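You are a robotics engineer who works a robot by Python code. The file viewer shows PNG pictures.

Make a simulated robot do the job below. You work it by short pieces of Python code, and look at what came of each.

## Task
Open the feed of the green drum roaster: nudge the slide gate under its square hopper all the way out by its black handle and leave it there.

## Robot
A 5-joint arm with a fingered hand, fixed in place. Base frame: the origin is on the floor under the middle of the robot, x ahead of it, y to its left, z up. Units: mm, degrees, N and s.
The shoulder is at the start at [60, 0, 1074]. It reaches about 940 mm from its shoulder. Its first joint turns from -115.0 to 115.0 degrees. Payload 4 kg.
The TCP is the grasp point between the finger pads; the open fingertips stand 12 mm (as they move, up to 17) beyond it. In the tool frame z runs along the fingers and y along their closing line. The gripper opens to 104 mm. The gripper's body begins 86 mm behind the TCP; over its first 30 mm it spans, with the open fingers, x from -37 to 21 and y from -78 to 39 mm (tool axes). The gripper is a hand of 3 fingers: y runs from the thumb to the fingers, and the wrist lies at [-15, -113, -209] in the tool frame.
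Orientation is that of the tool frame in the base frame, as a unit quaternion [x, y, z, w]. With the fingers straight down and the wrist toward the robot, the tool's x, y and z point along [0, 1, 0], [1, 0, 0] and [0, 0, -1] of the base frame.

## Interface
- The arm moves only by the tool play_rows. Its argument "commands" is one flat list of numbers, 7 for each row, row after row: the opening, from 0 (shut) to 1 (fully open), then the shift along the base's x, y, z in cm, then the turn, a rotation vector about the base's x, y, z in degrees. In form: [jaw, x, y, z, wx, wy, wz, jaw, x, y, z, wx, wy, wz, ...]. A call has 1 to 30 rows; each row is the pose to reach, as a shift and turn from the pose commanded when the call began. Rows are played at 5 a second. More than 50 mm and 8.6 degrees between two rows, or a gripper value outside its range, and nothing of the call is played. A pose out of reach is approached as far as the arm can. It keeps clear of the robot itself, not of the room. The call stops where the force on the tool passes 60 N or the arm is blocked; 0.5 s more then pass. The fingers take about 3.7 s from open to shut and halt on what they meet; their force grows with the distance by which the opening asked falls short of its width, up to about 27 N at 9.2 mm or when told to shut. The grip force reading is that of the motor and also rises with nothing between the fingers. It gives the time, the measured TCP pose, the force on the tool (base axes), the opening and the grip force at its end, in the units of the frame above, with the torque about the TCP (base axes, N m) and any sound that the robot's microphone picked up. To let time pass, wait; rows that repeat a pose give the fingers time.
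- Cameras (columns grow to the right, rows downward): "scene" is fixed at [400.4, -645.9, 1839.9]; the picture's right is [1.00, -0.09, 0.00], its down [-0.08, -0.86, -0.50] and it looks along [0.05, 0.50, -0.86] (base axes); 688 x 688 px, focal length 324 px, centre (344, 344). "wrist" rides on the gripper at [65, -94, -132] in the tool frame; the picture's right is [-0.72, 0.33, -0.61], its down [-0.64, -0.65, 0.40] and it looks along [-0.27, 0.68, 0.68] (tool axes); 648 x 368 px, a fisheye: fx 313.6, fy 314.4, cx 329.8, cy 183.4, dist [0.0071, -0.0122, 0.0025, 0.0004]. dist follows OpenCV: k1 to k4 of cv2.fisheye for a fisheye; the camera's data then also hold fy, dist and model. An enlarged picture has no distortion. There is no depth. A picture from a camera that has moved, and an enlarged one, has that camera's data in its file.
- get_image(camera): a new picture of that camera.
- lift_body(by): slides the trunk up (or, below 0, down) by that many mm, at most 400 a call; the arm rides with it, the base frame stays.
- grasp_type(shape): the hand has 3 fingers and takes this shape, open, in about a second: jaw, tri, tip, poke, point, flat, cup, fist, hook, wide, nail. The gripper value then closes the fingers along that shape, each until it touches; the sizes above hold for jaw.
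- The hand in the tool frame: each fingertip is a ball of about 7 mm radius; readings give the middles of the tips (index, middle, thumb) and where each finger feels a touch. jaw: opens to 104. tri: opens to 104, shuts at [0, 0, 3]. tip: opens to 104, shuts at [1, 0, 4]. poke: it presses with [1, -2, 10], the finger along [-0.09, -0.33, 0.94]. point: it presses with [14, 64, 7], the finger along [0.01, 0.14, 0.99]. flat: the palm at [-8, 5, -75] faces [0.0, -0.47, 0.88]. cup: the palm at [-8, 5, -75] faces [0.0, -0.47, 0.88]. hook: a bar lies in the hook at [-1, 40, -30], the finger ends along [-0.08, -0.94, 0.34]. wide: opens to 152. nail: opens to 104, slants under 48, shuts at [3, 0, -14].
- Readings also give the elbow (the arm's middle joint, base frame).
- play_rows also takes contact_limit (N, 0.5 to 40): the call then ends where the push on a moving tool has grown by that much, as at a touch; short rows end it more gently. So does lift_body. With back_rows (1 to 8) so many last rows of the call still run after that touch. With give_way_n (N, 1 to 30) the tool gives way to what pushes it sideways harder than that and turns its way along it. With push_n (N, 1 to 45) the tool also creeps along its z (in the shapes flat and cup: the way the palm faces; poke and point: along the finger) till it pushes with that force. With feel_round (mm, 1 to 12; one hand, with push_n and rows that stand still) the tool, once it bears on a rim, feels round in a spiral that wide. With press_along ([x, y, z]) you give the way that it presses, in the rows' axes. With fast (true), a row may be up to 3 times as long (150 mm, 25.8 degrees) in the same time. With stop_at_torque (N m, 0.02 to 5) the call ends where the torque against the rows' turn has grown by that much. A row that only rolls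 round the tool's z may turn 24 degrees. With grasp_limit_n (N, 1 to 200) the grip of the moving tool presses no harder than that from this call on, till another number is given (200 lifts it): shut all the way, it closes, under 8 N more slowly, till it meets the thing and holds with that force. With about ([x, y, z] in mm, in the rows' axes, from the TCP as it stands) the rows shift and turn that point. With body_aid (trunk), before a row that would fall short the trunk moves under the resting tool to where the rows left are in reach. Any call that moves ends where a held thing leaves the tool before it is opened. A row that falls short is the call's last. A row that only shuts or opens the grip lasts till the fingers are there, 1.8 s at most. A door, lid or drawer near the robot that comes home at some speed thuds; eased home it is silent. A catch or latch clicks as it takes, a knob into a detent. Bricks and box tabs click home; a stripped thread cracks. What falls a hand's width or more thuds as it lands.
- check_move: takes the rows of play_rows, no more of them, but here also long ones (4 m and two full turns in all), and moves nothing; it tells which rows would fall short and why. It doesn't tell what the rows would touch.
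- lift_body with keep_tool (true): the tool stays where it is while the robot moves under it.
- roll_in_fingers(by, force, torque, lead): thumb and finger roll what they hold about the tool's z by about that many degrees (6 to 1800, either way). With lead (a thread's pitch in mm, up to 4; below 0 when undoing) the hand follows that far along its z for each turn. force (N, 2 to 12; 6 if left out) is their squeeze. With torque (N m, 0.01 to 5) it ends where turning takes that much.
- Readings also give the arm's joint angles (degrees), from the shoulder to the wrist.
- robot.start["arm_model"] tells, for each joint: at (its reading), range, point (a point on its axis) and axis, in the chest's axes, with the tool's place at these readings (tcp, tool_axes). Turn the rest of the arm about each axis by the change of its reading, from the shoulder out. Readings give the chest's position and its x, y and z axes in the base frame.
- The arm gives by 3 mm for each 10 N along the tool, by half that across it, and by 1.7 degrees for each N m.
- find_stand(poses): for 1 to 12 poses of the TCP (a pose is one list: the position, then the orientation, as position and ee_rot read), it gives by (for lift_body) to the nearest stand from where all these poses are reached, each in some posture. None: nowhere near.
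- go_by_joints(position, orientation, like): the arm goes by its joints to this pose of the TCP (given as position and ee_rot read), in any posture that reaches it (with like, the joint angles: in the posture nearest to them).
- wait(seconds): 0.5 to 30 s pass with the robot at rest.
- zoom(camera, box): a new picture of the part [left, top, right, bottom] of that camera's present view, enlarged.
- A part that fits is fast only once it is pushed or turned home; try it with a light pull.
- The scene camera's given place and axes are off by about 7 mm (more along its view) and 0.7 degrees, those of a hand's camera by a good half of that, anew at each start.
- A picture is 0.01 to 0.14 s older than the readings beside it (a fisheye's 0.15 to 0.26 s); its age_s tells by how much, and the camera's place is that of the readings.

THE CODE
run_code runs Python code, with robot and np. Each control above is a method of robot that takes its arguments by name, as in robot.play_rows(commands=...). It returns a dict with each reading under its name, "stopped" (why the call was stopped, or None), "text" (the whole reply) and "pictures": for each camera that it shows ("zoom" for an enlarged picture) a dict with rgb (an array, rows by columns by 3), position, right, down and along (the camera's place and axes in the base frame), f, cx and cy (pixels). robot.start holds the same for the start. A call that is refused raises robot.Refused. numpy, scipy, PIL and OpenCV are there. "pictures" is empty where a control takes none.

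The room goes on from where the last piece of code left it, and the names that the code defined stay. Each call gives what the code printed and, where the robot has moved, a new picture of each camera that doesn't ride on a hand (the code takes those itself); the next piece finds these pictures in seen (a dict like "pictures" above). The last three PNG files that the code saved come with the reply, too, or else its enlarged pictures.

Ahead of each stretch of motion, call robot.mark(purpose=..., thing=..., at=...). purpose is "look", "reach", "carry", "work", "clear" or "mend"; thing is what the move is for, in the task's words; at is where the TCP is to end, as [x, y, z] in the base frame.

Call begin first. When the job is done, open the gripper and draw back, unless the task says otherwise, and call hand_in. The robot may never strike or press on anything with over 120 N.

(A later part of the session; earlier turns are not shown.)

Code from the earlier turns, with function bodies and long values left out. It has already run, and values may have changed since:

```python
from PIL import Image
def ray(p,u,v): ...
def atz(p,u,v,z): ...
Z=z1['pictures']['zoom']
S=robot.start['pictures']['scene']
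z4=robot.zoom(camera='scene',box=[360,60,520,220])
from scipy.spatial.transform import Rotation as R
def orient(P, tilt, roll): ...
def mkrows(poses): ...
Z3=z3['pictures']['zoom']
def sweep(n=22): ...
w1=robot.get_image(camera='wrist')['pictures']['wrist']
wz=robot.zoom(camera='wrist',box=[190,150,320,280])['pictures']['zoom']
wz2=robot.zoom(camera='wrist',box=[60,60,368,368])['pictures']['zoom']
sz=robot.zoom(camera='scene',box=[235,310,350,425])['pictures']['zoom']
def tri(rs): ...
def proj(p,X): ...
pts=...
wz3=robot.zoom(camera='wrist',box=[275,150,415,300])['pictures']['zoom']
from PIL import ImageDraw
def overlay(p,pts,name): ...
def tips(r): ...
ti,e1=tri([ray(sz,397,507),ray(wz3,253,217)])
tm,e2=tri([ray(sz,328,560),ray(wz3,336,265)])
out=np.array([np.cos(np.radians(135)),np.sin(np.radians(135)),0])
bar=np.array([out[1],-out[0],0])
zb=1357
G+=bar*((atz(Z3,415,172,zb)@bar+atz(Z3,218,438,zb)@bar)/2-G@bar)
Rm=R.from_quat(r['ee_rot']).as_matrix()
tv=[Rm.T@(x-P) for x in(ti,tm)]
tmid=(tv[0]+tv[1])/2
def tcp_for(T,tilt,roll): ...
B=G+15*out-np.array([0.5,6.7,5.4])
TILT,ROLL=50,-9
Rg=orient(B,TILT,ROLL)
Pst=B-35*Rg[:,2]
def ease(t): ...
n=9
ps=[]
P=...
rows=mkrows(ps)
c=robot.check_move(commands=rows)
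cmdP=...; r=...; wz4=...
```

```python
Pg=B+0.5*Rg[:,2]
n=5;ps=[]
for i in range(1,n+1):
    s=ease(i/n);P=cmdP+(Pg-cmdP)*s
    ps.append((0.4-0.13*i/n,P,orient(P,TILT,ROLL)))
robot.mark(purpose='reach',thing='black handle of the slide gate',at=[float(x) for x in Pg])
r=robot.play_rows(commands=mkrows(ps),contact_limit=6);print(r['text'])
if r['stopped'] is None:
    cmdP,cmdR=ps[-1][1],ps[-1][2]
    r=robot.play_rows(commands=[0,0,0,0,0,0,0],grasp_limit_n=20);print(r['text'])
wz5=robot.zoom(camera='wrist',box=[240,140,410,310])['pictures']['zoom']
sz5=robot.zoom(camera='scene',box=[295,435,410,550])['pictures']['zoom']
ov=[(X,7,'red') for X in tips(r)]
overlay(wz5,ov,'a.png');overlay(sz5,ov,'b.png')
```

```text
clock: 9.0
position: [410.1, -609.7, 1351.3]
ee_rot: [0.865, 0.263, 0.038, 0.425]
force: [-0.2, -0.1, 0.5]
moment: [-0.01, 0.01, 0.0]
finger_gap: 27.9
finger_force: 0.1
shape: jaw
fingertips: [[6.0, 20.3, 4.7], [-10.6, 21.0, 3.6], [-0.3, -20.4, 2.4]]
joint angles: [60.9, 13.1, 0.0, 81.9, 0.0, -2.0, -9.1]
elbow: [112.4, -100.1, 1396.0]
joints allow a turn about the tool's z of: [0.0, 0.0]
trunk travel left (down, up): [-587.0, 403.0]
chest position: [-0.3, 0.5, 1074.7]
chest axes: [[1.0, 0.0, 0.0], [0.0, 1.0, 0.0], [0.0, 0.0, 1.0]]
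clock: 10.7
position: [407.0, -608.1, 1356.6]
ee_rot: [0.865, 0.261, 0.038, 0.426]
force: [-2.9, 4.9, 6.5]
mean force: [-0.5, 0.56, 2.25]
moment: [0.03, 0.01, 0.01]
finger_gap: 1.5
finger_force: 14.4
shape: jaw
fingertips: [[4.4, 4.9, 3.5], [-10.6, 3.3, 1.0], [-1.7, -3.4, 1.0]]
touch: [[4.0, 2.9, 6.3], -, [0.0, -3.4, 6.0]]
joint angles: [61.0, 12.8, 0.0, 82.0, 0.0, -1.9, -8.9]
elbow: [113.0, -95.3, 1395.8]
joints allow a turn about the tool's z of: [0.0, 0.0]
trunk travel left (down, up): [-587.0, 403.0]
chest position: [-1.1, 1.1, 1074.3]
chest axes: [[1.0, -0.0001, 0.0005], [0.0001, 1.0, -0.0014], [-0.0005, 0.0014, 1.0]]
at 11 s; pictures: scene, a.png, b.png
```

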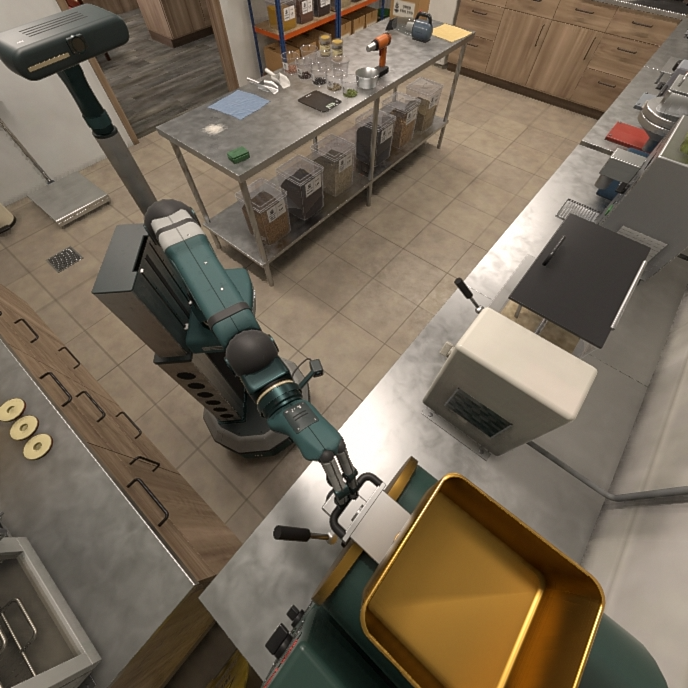

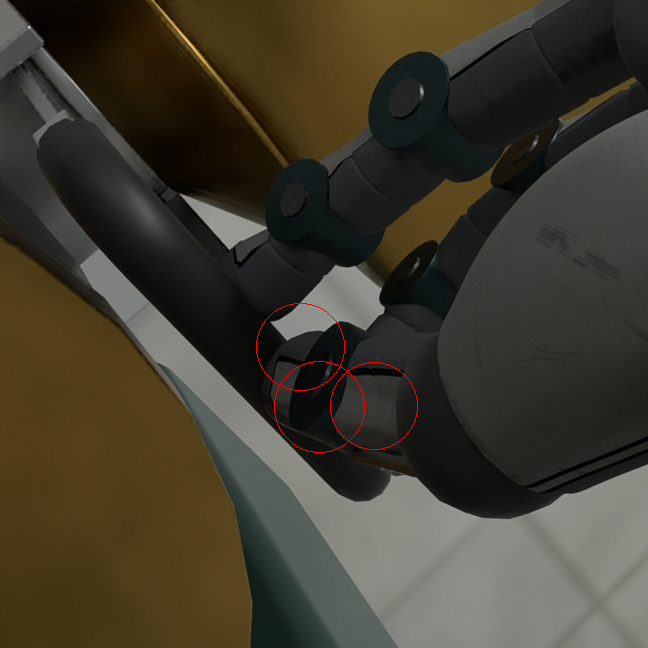

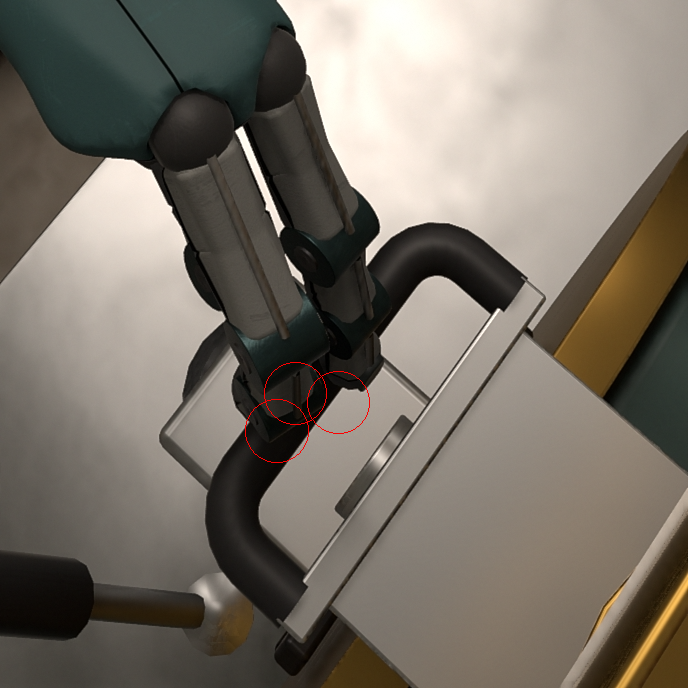

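```python
q=robot.zoom(camera='wrist',box=[240,140,410,310]);print(q['text']);wz6=q['pictures']['zoom']
sz6=robot.zoom(camera='scene',box=[295,435,410,550])['pictures']['zoom']
print(wz5['position'],wz6['position'],q.keys())
overlay(wz6,[],'a.png');overlay(sz6,[],'b.png')
```

```text
3.51 times; it has an f, cx and cy of its own
[ 385.9 -434.5 1359. ] [ 385.9 -434.5 1359. ] dict_keys(['stopped', 'text', '3.51 times; it has an f, cx and cy of its own', 'pictures'])
at 11 s; pictures: a.png, b.png
```

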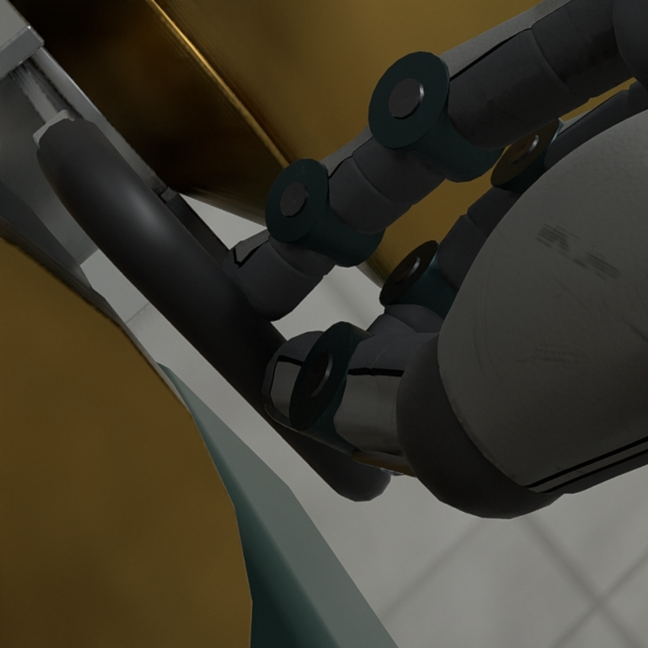

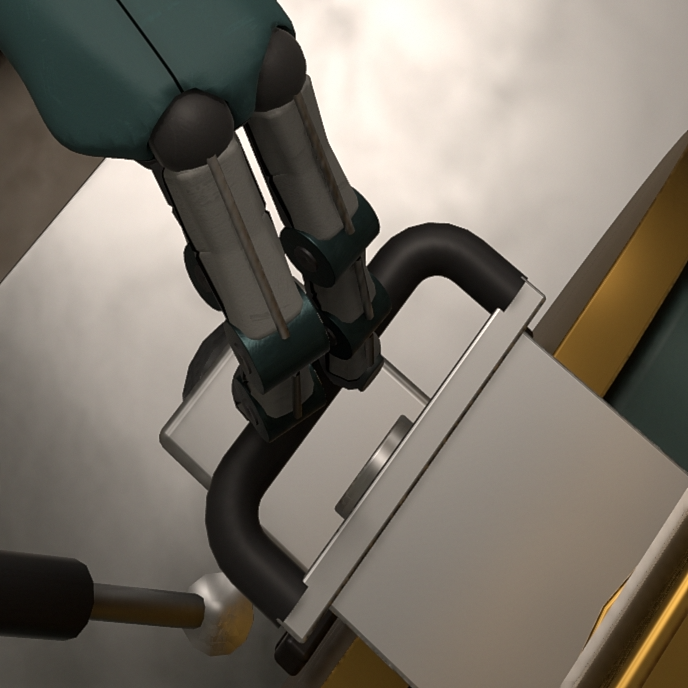

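```python
Pg2=cmdP+9*cmdR[:,2]+1.5*cmdR[:,1]
robot.mark(purpose='mend',thing='black handle of the slide gate',at=[float(x) for x in Pg2])
ps=[(0.23,cmdP,cmdR)]
for s in(0.5,1):
    P=cmdP+(Pg2-cmdP)*s;ps.append((0.23,P,orient(P,TILT,ROLL)))
r=robot.play_rows(commands=mkrows(ps),contact_limit=10);print(r['text'])
if r['stopped'] is None: cmdP,cmdR=ps[-1][1],ps[-1][2]
print(cmdP)
def look():
    global wzl,szl
    wzl=robot.zoom(camera='wrist',box=[240,140,410,310])['pictures']['zoom']
    szl=robot.zoom(camera='scene',box=[295,435,410,550])['pictures']['zoom']
    ov=[(X,7,'red') for X in tips(r)]
    overlay(wzl,ov,'a.png');overlay(szl,ov,'b.png')
look()
```

```text
clock: 13.7
position: [413.1, -618.1, 1347.0]
ee_rot: [0.865, 0.261, 0.038, 0.426]
force: [0.6, -0.7, 0.1]
moment: [0.0, 0.0, -0.03]
finger_gap: 24.3
finger_force: 0.1
shape: jaw
fingertips: [[5.4, 18.9, 4.3], [-11.1, 19.5, 4.7], [0.5, -19.7, 2.8]]
joint angles: [61.0, 14.5, 0.0, 81.1, 0.0, -2.7, -9.0]
elbow: [118.8, -106.0, 1389.4]
joints allow a turn about the tool's z of: [0.0, 0.0]
trunk travel left (down, up): [-587.0, 403.0]
chest position: [-0.4, 0.4, 1073.8]
chest axes: [[1.0, 0.0, 0.0001], [0.0, 1.0, 0.0], [-0.0001, 0.0, 1.0]]
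[ 413.24133222 -617.39087925 1346.69812493]
at 14 s; pictures: scene, a.png, b.png
```

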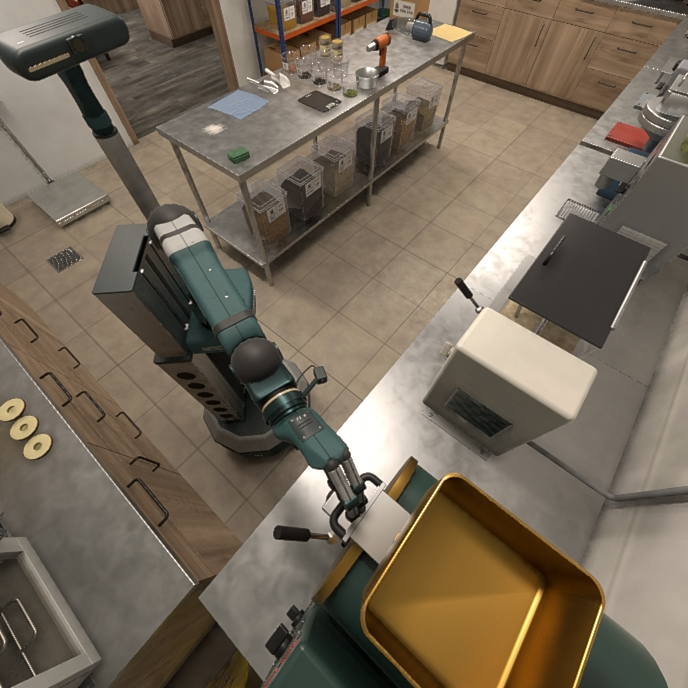

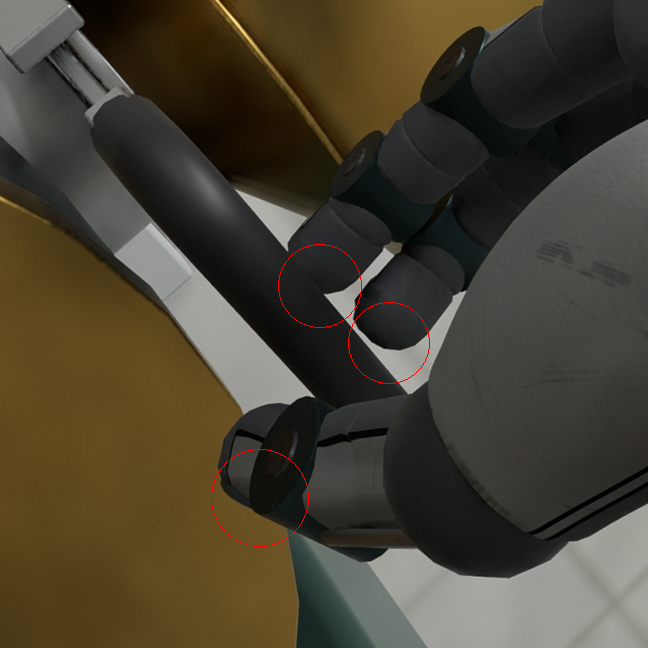

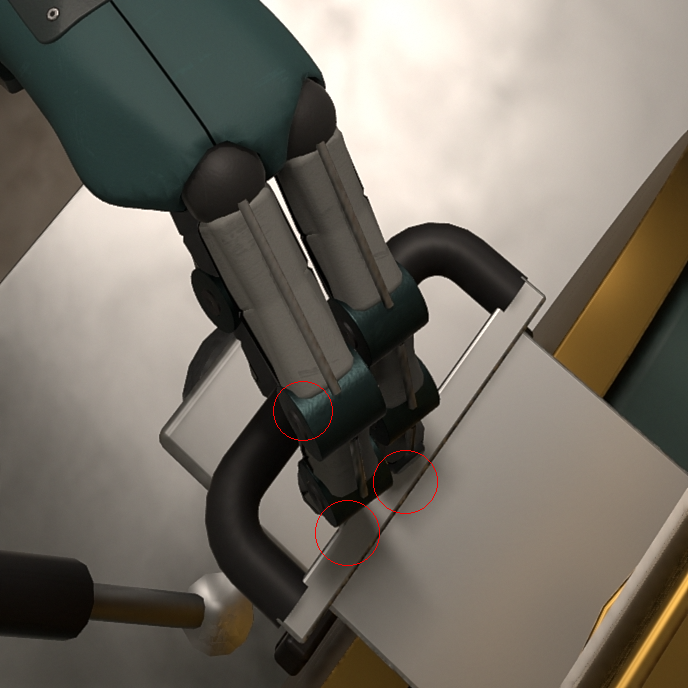

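```python
robot.mark(purpose='reach',thing='black handle of the slide gate',at=[float(x) for x in cmdP])
r=robot.play_rows(commands=[0,0,0,0,0,0,0],grasp_limit_n=18);print(r['text'])
look()
```

```text
clock: 15.0
position: [413.9, -616.8, 1347.7]
ee_rot: [0.864, 0.262, 0.041, 0.428]
force: [0.0, -0.4, 0.6]
mean force: [0.22, -0.19, 1.06]
moment: [-0.18, -0.13, 0.06]
finger_gap: 11.2
finger_force: 17.5
shape: jaw
fingertips: [[4.4, 14.5, 4.3], [-10.6, 9.8, 3.0], [0.5, -13.0, 3.4]]
touch: [[8.7, 16.6, 11.7], [-12.6, 4.1, 2.0], [0.2, -8.1, 1.1]]
joint angles: [60.9, 14.5, 0.0, 81.2, 0.0, -3.1, -8.9]
elbow: [118.8, -106.0, 1389.4]
joints allow a turn about the tool's z of: [0.0, 0.0]
trunk travel left (down, up): [-587.0, 403.0]
chest position: [-0.4, 0.4, 1073.8]
chest axes: [[1.0, 0.0, 0.0001], [0.0, 1.0, 0.0], [-0.0001, 0.0, 1.0]]
at 15 s; pictures: scene, a.png, b.png
```

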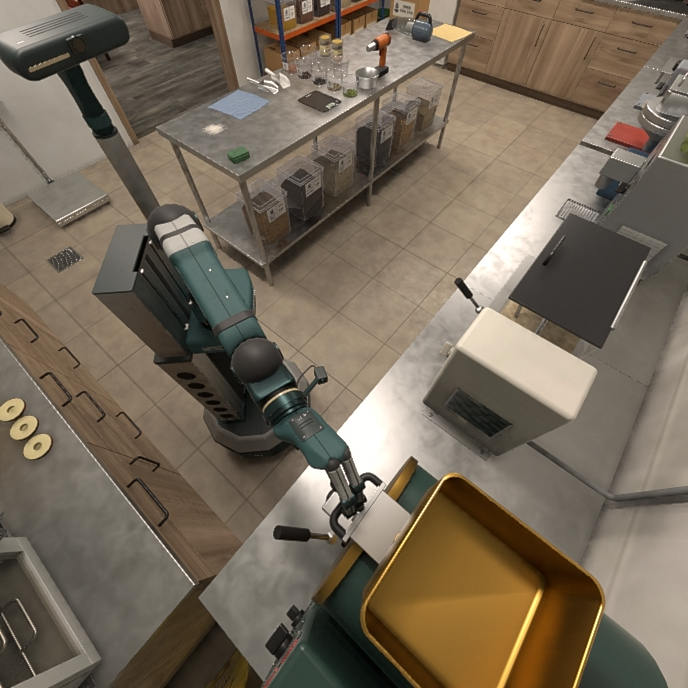

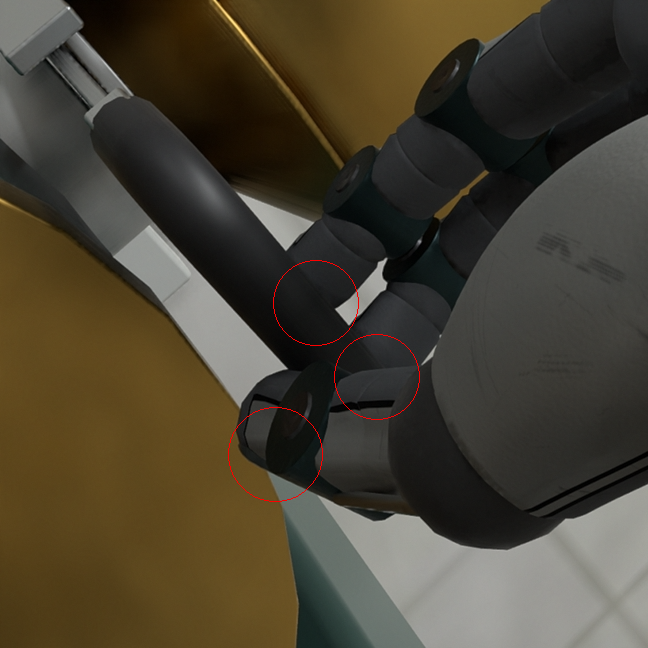

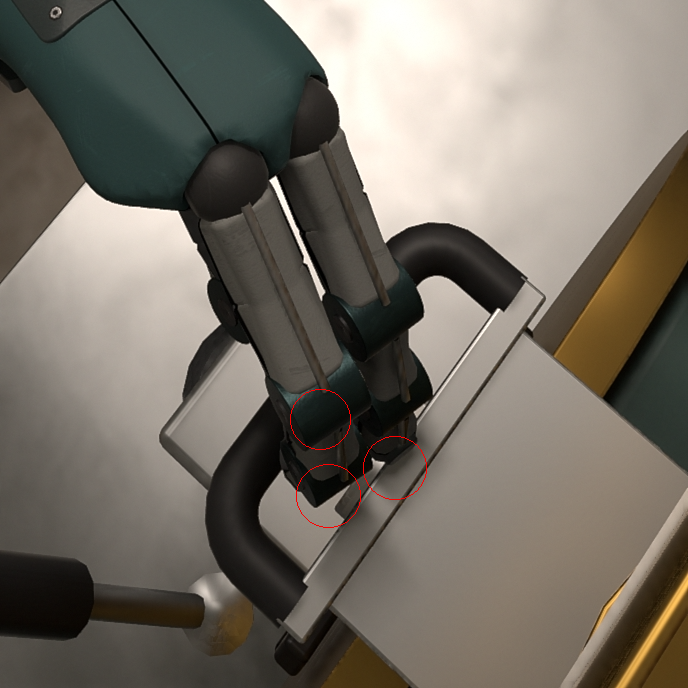

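```python
P0=cmdP.copy();M0=np.array(r['position'])
ds=np.cumsum([2,3]+[4]*9+[2.8]*19)
ps=[(0,P0+out*d,orient(P0+out*d,TILT,ROLL)) for d in ds]
robot.mark(purpose='work',thing='slide gate, out by its black handle',at=[float(x) for x in ps[-1][1]])
r=robot.play_rows(commands=mkrows(ps),contact_limit=14);print(r['text'])
D=np.array(r['position'])-M0;print('moved',D@out,D@bar,D[2],'force out',np.array(r['force'])@out)
wzl=robot.zoom(camera='wrist',box=[200,100,420,320])['pictures']['zoom']
szl=robot.zoom(camera='scene',box=[270,410,430,570])['pictures']['zoom']
overlay(wzl,[],'a.png');overlay(szl,[],'b.png')
```

```text
clock: 21.3
position: [357.3, -559.6, 1345.2]
ee_rot: [0.868, 0.249, 0.025, 0.428]
force: [5.4, -5.1, 1.4]
moment: [-0.04, 0.06, 0.04]
finger_gap: 9.3
finger_force: 18.3
shape: jaw
fingertips: [[7.0, 11.0, 3.5], [-10.6, 14.2, 4.8], [1.2, -9.0, 2.5]]
touch: [[6.1, 7.2, 0.6], [-10.9, 9.5, 4.6], [1.1, -3.8, 1.5]]
joint angles: [62.9, 1.1, 0.0, 97.7, 0.0, -5.9, -9.7]
elbow: [76.8, -42.2, 1410.5]
joints allow a turn about the tool's z of: [0.0, 0.0]
trunk travel left (down, up): [-587.0, 403.0]
chest position: [0.7, 0.9, 1073.6]
chest axes: [[1.0, -0.0001, -0.0009], [0.0001, 1.0, 0.0007], [0.0009, -0.0007, 1.0]]
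stopped in row 29: the force on the tool changed by as much as was asked; the commanded pose now lies on the row's line, as far along as the tool got
moved 80.46875169902903 0.4242640687118988 -2.5 force out -7.4246212024587495
at 21 s; pictures: scene, a.png, b.png
```

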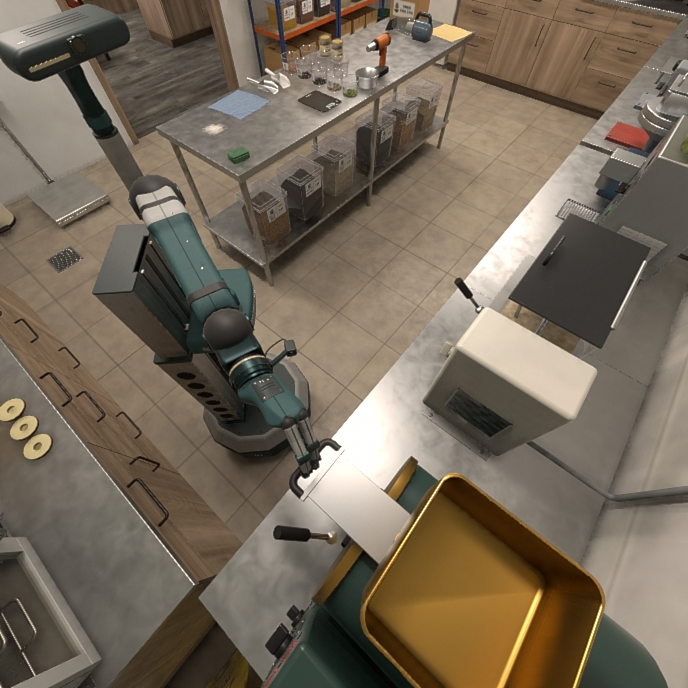

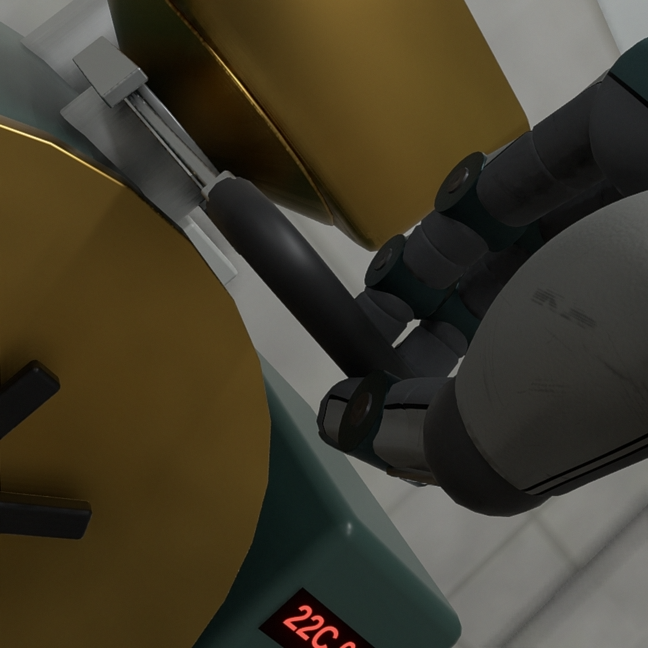

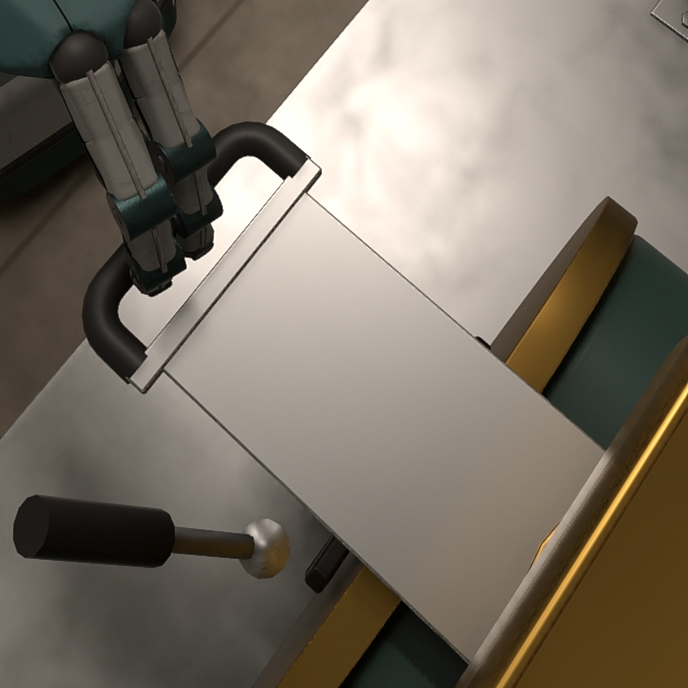

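```python
sz7=robot.zoom(camera='scene',box=[265,410,380,525])['pictures']['zoom']
overlay(sz7,[],'b.png')
print('travel',(atz(szl,321,172,1361)-atz(Z3,485,178,1361))@out,(atz(szl,144,392,1361)-atz(Z3,241,524,1361))@out)
for n,uv,z in[('stripA',(207,271),1361),('guideA',(228,142),1362),('guideB',(446,279),1362),('collar',(320,180),1359),('collarL',(245,97),1359),('collarR',(400,211),1359)]:
    X=atz(wz,*uv,z);print(n,round(X@out,1),round(X@bar,1))
X,e=tri([ray(wz,228,142),ray(wzl,137,70),ray(wz4,80,50)]);print('guide',X,e,X@out,X@bar)
hc=[atz(S,*uv,1478) for uv in[(400,545),(520,525),(595,650)]];print([(round(x@out),round(x@bar)) for x in hc])
wz7=robot.zoom(camera='wrist',box=[200,95,310,205])['pictures']['zoom'];overlay(wz7,[],'a.png')
```

```text
travel 72.95950150970528 72.93281785797758
stripA -744.6 -96.0
guideA -813.2 -100.8
guideB -815.3 -178.3
collar -834.3 -135.3
collarL -857.4 -109.0
collarR -849.5 -167.6
guide [ 511.6130493  -654.91693367 1357.35769106] [2.9, 0.6, 2.4] -824.8612614180279 -101.33114841147227
[(-787, -147), (-867, -58), (-954, -104)]
at 21 s; pictures: b.png, a.png
```

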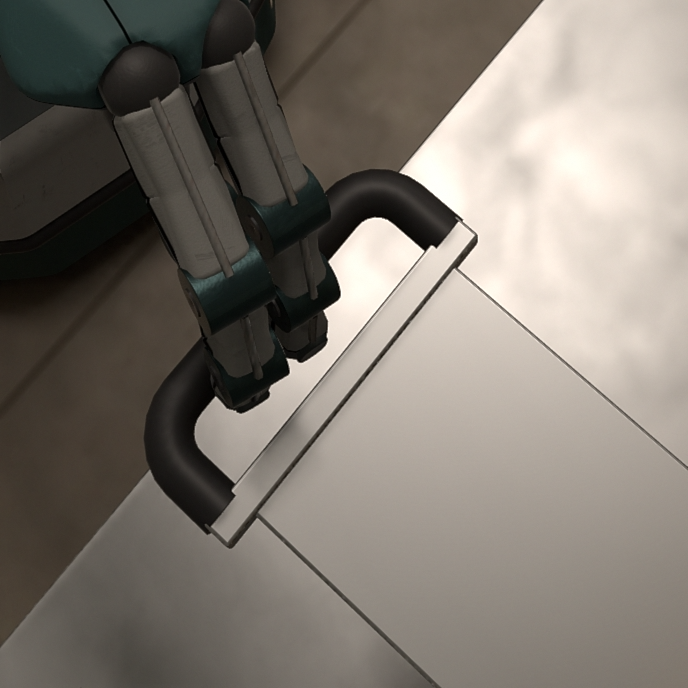

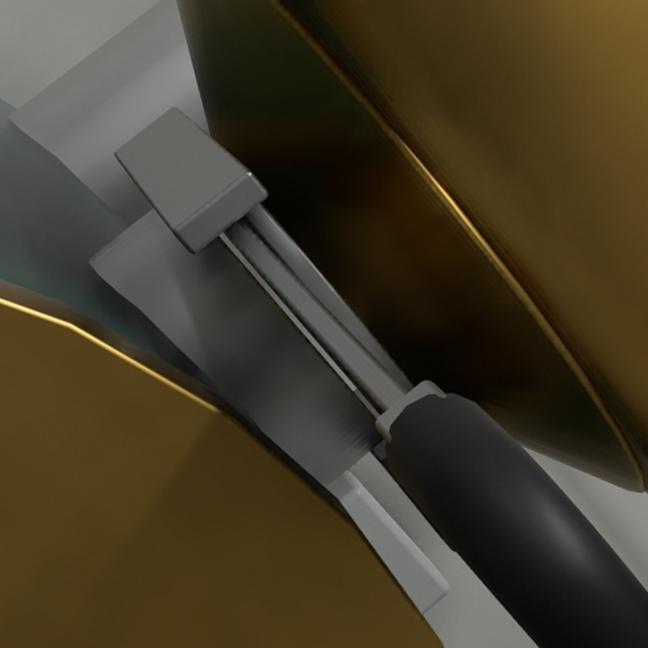

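```python
M1=np.array(r['position'])
cmdP=P0+out*83;cmdR=orient(cmdP,TILT,ROLL)
ps=[(0,cmdP+out*d,orient(cmdP+out*d,TILT,ROLL)) for d in(2.2,4.4)]
robot.mark(purpose='work',thing='slide gate, light pull against its end stop',at=[float(x) for x in ps[-1][1]])
r=robot.play_rows(commands=mkrows(ps));print(r['text'])
cmdP,cmdR=ps[-1][1],ps[-1][2]
D=np.array(r['position'])-M0;print('moved',D@out,D@bar,D[2],'force out',np.array(r['force'])@out)
sz8=robot.zoom(camera='scene',box=[265,410,380,525])['pictures']['zoom']
overlay(sz8,[],'b.png')
import cv2
def shift(a,b):
    A=cv2.cvtColor(a['rgb'],cv2.COLOR_RGB2GRAY);Bm=cv2.cvtColor(b['rgb'],cv2.COLOR_RGB2GRAY)
    m=cv2.matchTemplate(Bm,A[190:290,410:500],cv2.TM_CCOEFF_NORMED);_,v,_,l=cv2.minMaxLoc(m);return l[0]-410,l[1]-190,v
print(shift(sz7,sz8))
```

```text
clock: 22.0
position: [356.8, -560.7, 1345.3]
ee_rot: [0.87, 0.247, 0.028, 0.426]
force: [12.7, -12.1, 3.3]
moment: [-0.02, 0.12, 0.14]
finger_gap: 9.2
finger_force: 18.0
shape: jaw
fingertips: [[6.4, 11.7, 3.8], [-11.3, 14.9, 5.7], [1.2, -7.9, 1.5]]
touch: [[6.5, 8.8, 1.7], [-11.1, 10.4, 6.3], [0.6, -2.6, 0.2]]
joint angles: [63.0, 0.6, 0.0, 98.2, 0.0, -5.8, -9.2]
elbow: [77.0, -35.3, 1411.8]
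joints allow a turn about the tool's z of: [0.0, 0.0]
trunk travel left (down, up): [-587.0, 403.0]
chest position: [2.0, -1.2, 1074.3]
chest axes: [[1.0, 0.0003, -0.0018], [-0.0003, 1.0, 0.0017], [0.0018, -0.0017, 1.0]]
moved 80.0444876303171 -0.7071067811865961 -2.400000000000091 force out -17.536248173426376
(0, 0, 0.9998567700386047)
at 22 s; pictures: scene, b.png
```

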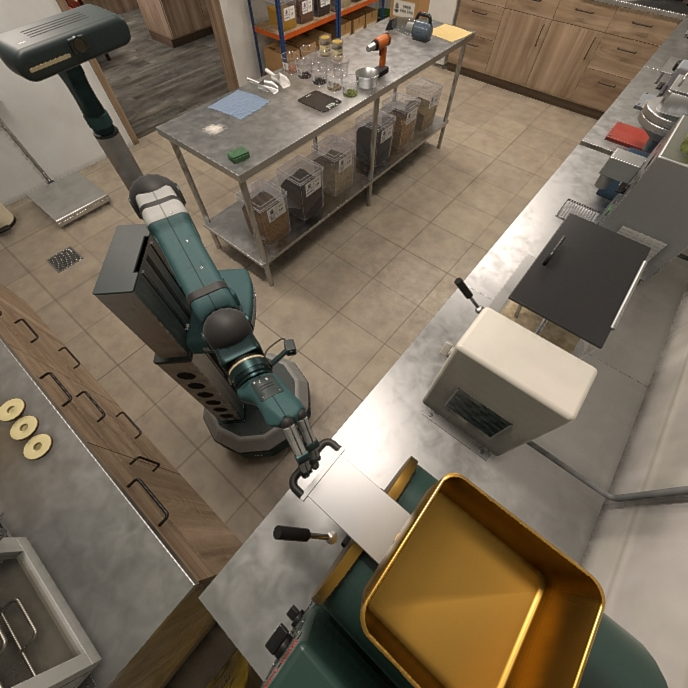

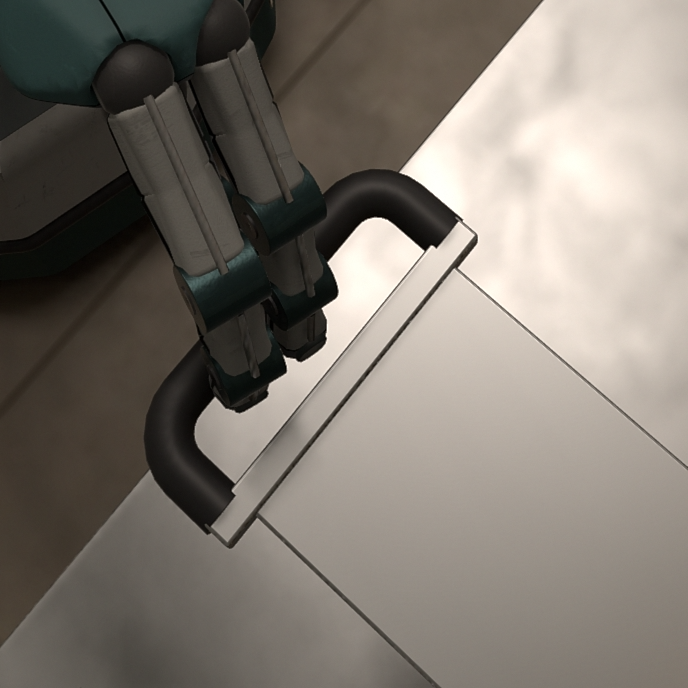

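```python
Pr=cmdP-4*out;Rr=orient(Pr,TILT,ROLL)
ps=[(0.15,Pr,Rr),(0.34,Pr,Rr)]
n=10
for i in range(1,n+1):
    P=Pr-110*ease(i/n)*Rr[:,2]
    ps.append((0.34+0.055*i,P,orient(P,TILT,ROLL)))
rows=mkrows(ps)
c=robot.check_move(commands=rows);print(c['text'])
if 'every row is in reach' in c['text']:
    robot.mark(purpose='clear',thing='black handle of the slide gate',at=[float(x) for x in ps[-1][1]])
    r=robot.play_rows(commands=rows);print(r['text'])
    cmdP,cmdR=ps[-1][1],ps[-1][2]
    sz9=robot.zoom(camera='scene',box=[265,410,380,525])['pictures']['zoom']
    overlay(sz9,[],'b.png');print(shift(sz7,sz9))
    wz9=robot.zoom(camera='wrist',box=[90,60,398,368])['pictures']['zoom'];overlay(wz9,[],'a.png')
```

```text
every row is in reach
fingertips at the last pose, as now bent (base frame): [[338.0, -484.0, 1422.0], [324.0, -495.0, 1426.0], [324.0, -475.0, 1409.0]]
clock: 25.5
position: [324.8, -478.5, 1416.6]
ee_rot: [0.867, 0.254, 0.036, 0.427]
force: [-0.1, -0.1, 0.4]
moment: [0.01, -0.01, -0.02]
finger_gap: 91.8
finger_force: 0.0
shape: jaw
fingertips: [[6.3, 53.5, 4.2], [-11.3, 52.6, 3.8], [-0.5, -53.9, 3.0]]
joint angles: [62.0, -12.7, 0.0, 100.3, 0.0, 5.2, -9.0]
elbow: [43.6, 35.8, 1414.6]
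joints allow a turn about the tool's z of: [0.0, 0.0]
trunk travel left (down, up): [-587.0, 403.0]
chest position: [0.4, -0.1, 1075.3]
chest axes: [[1.0, 0.0, 0.0], [0.0, 1.0, 0.0], [0.0, 0.0, 1.0]]
(0, 0, 0.999632716178894)
at 25 s; pictures: scene, b.png, a.png
```

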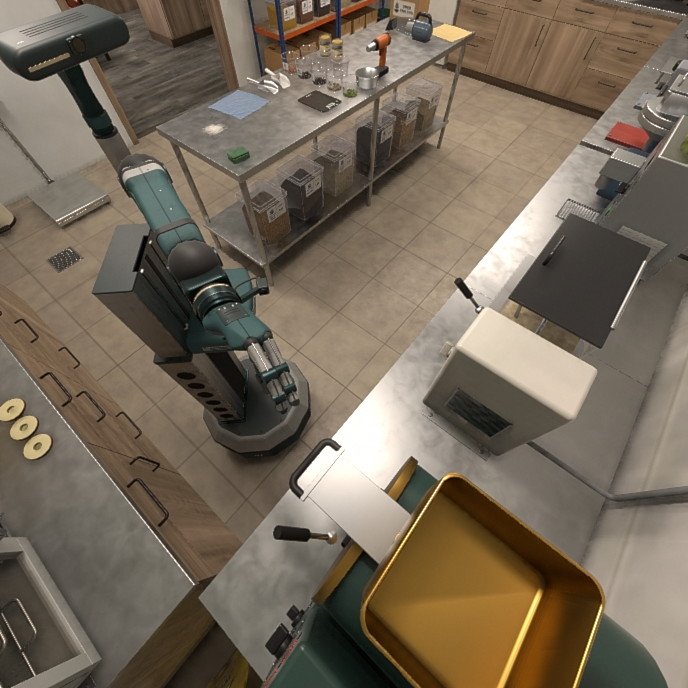

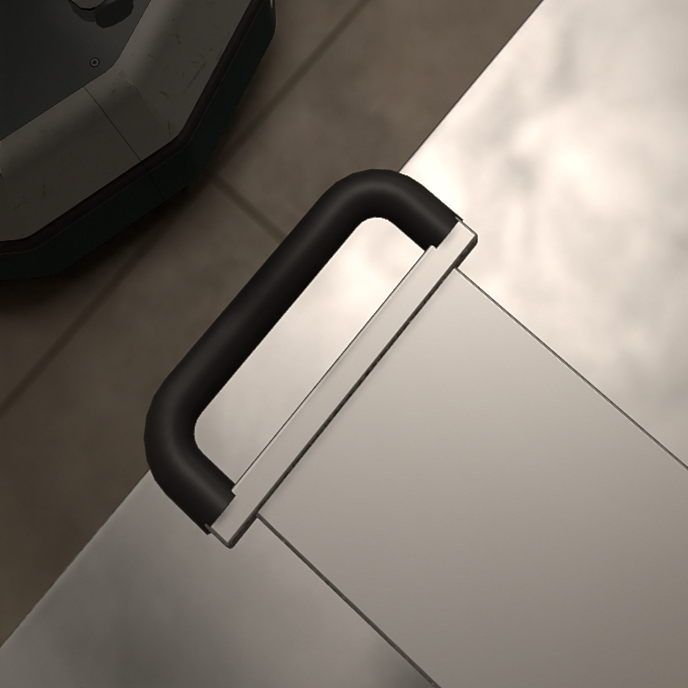

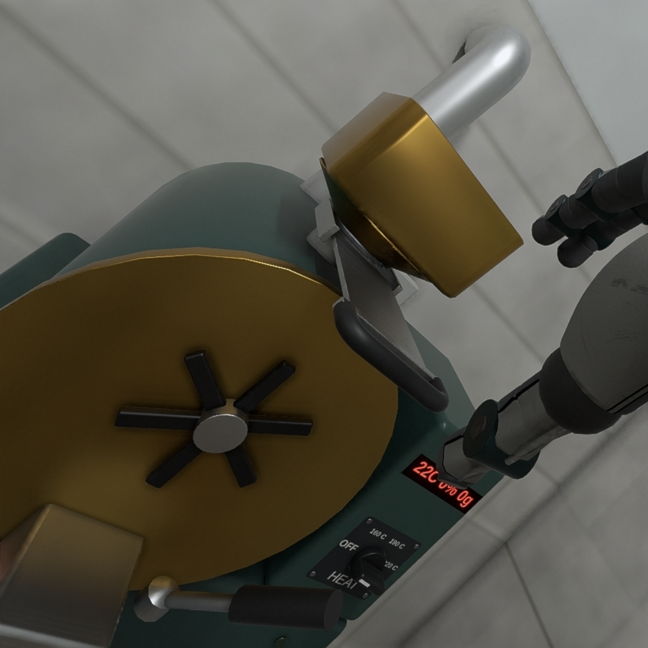

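Request:
hand_in()

```text
Handed in.
```

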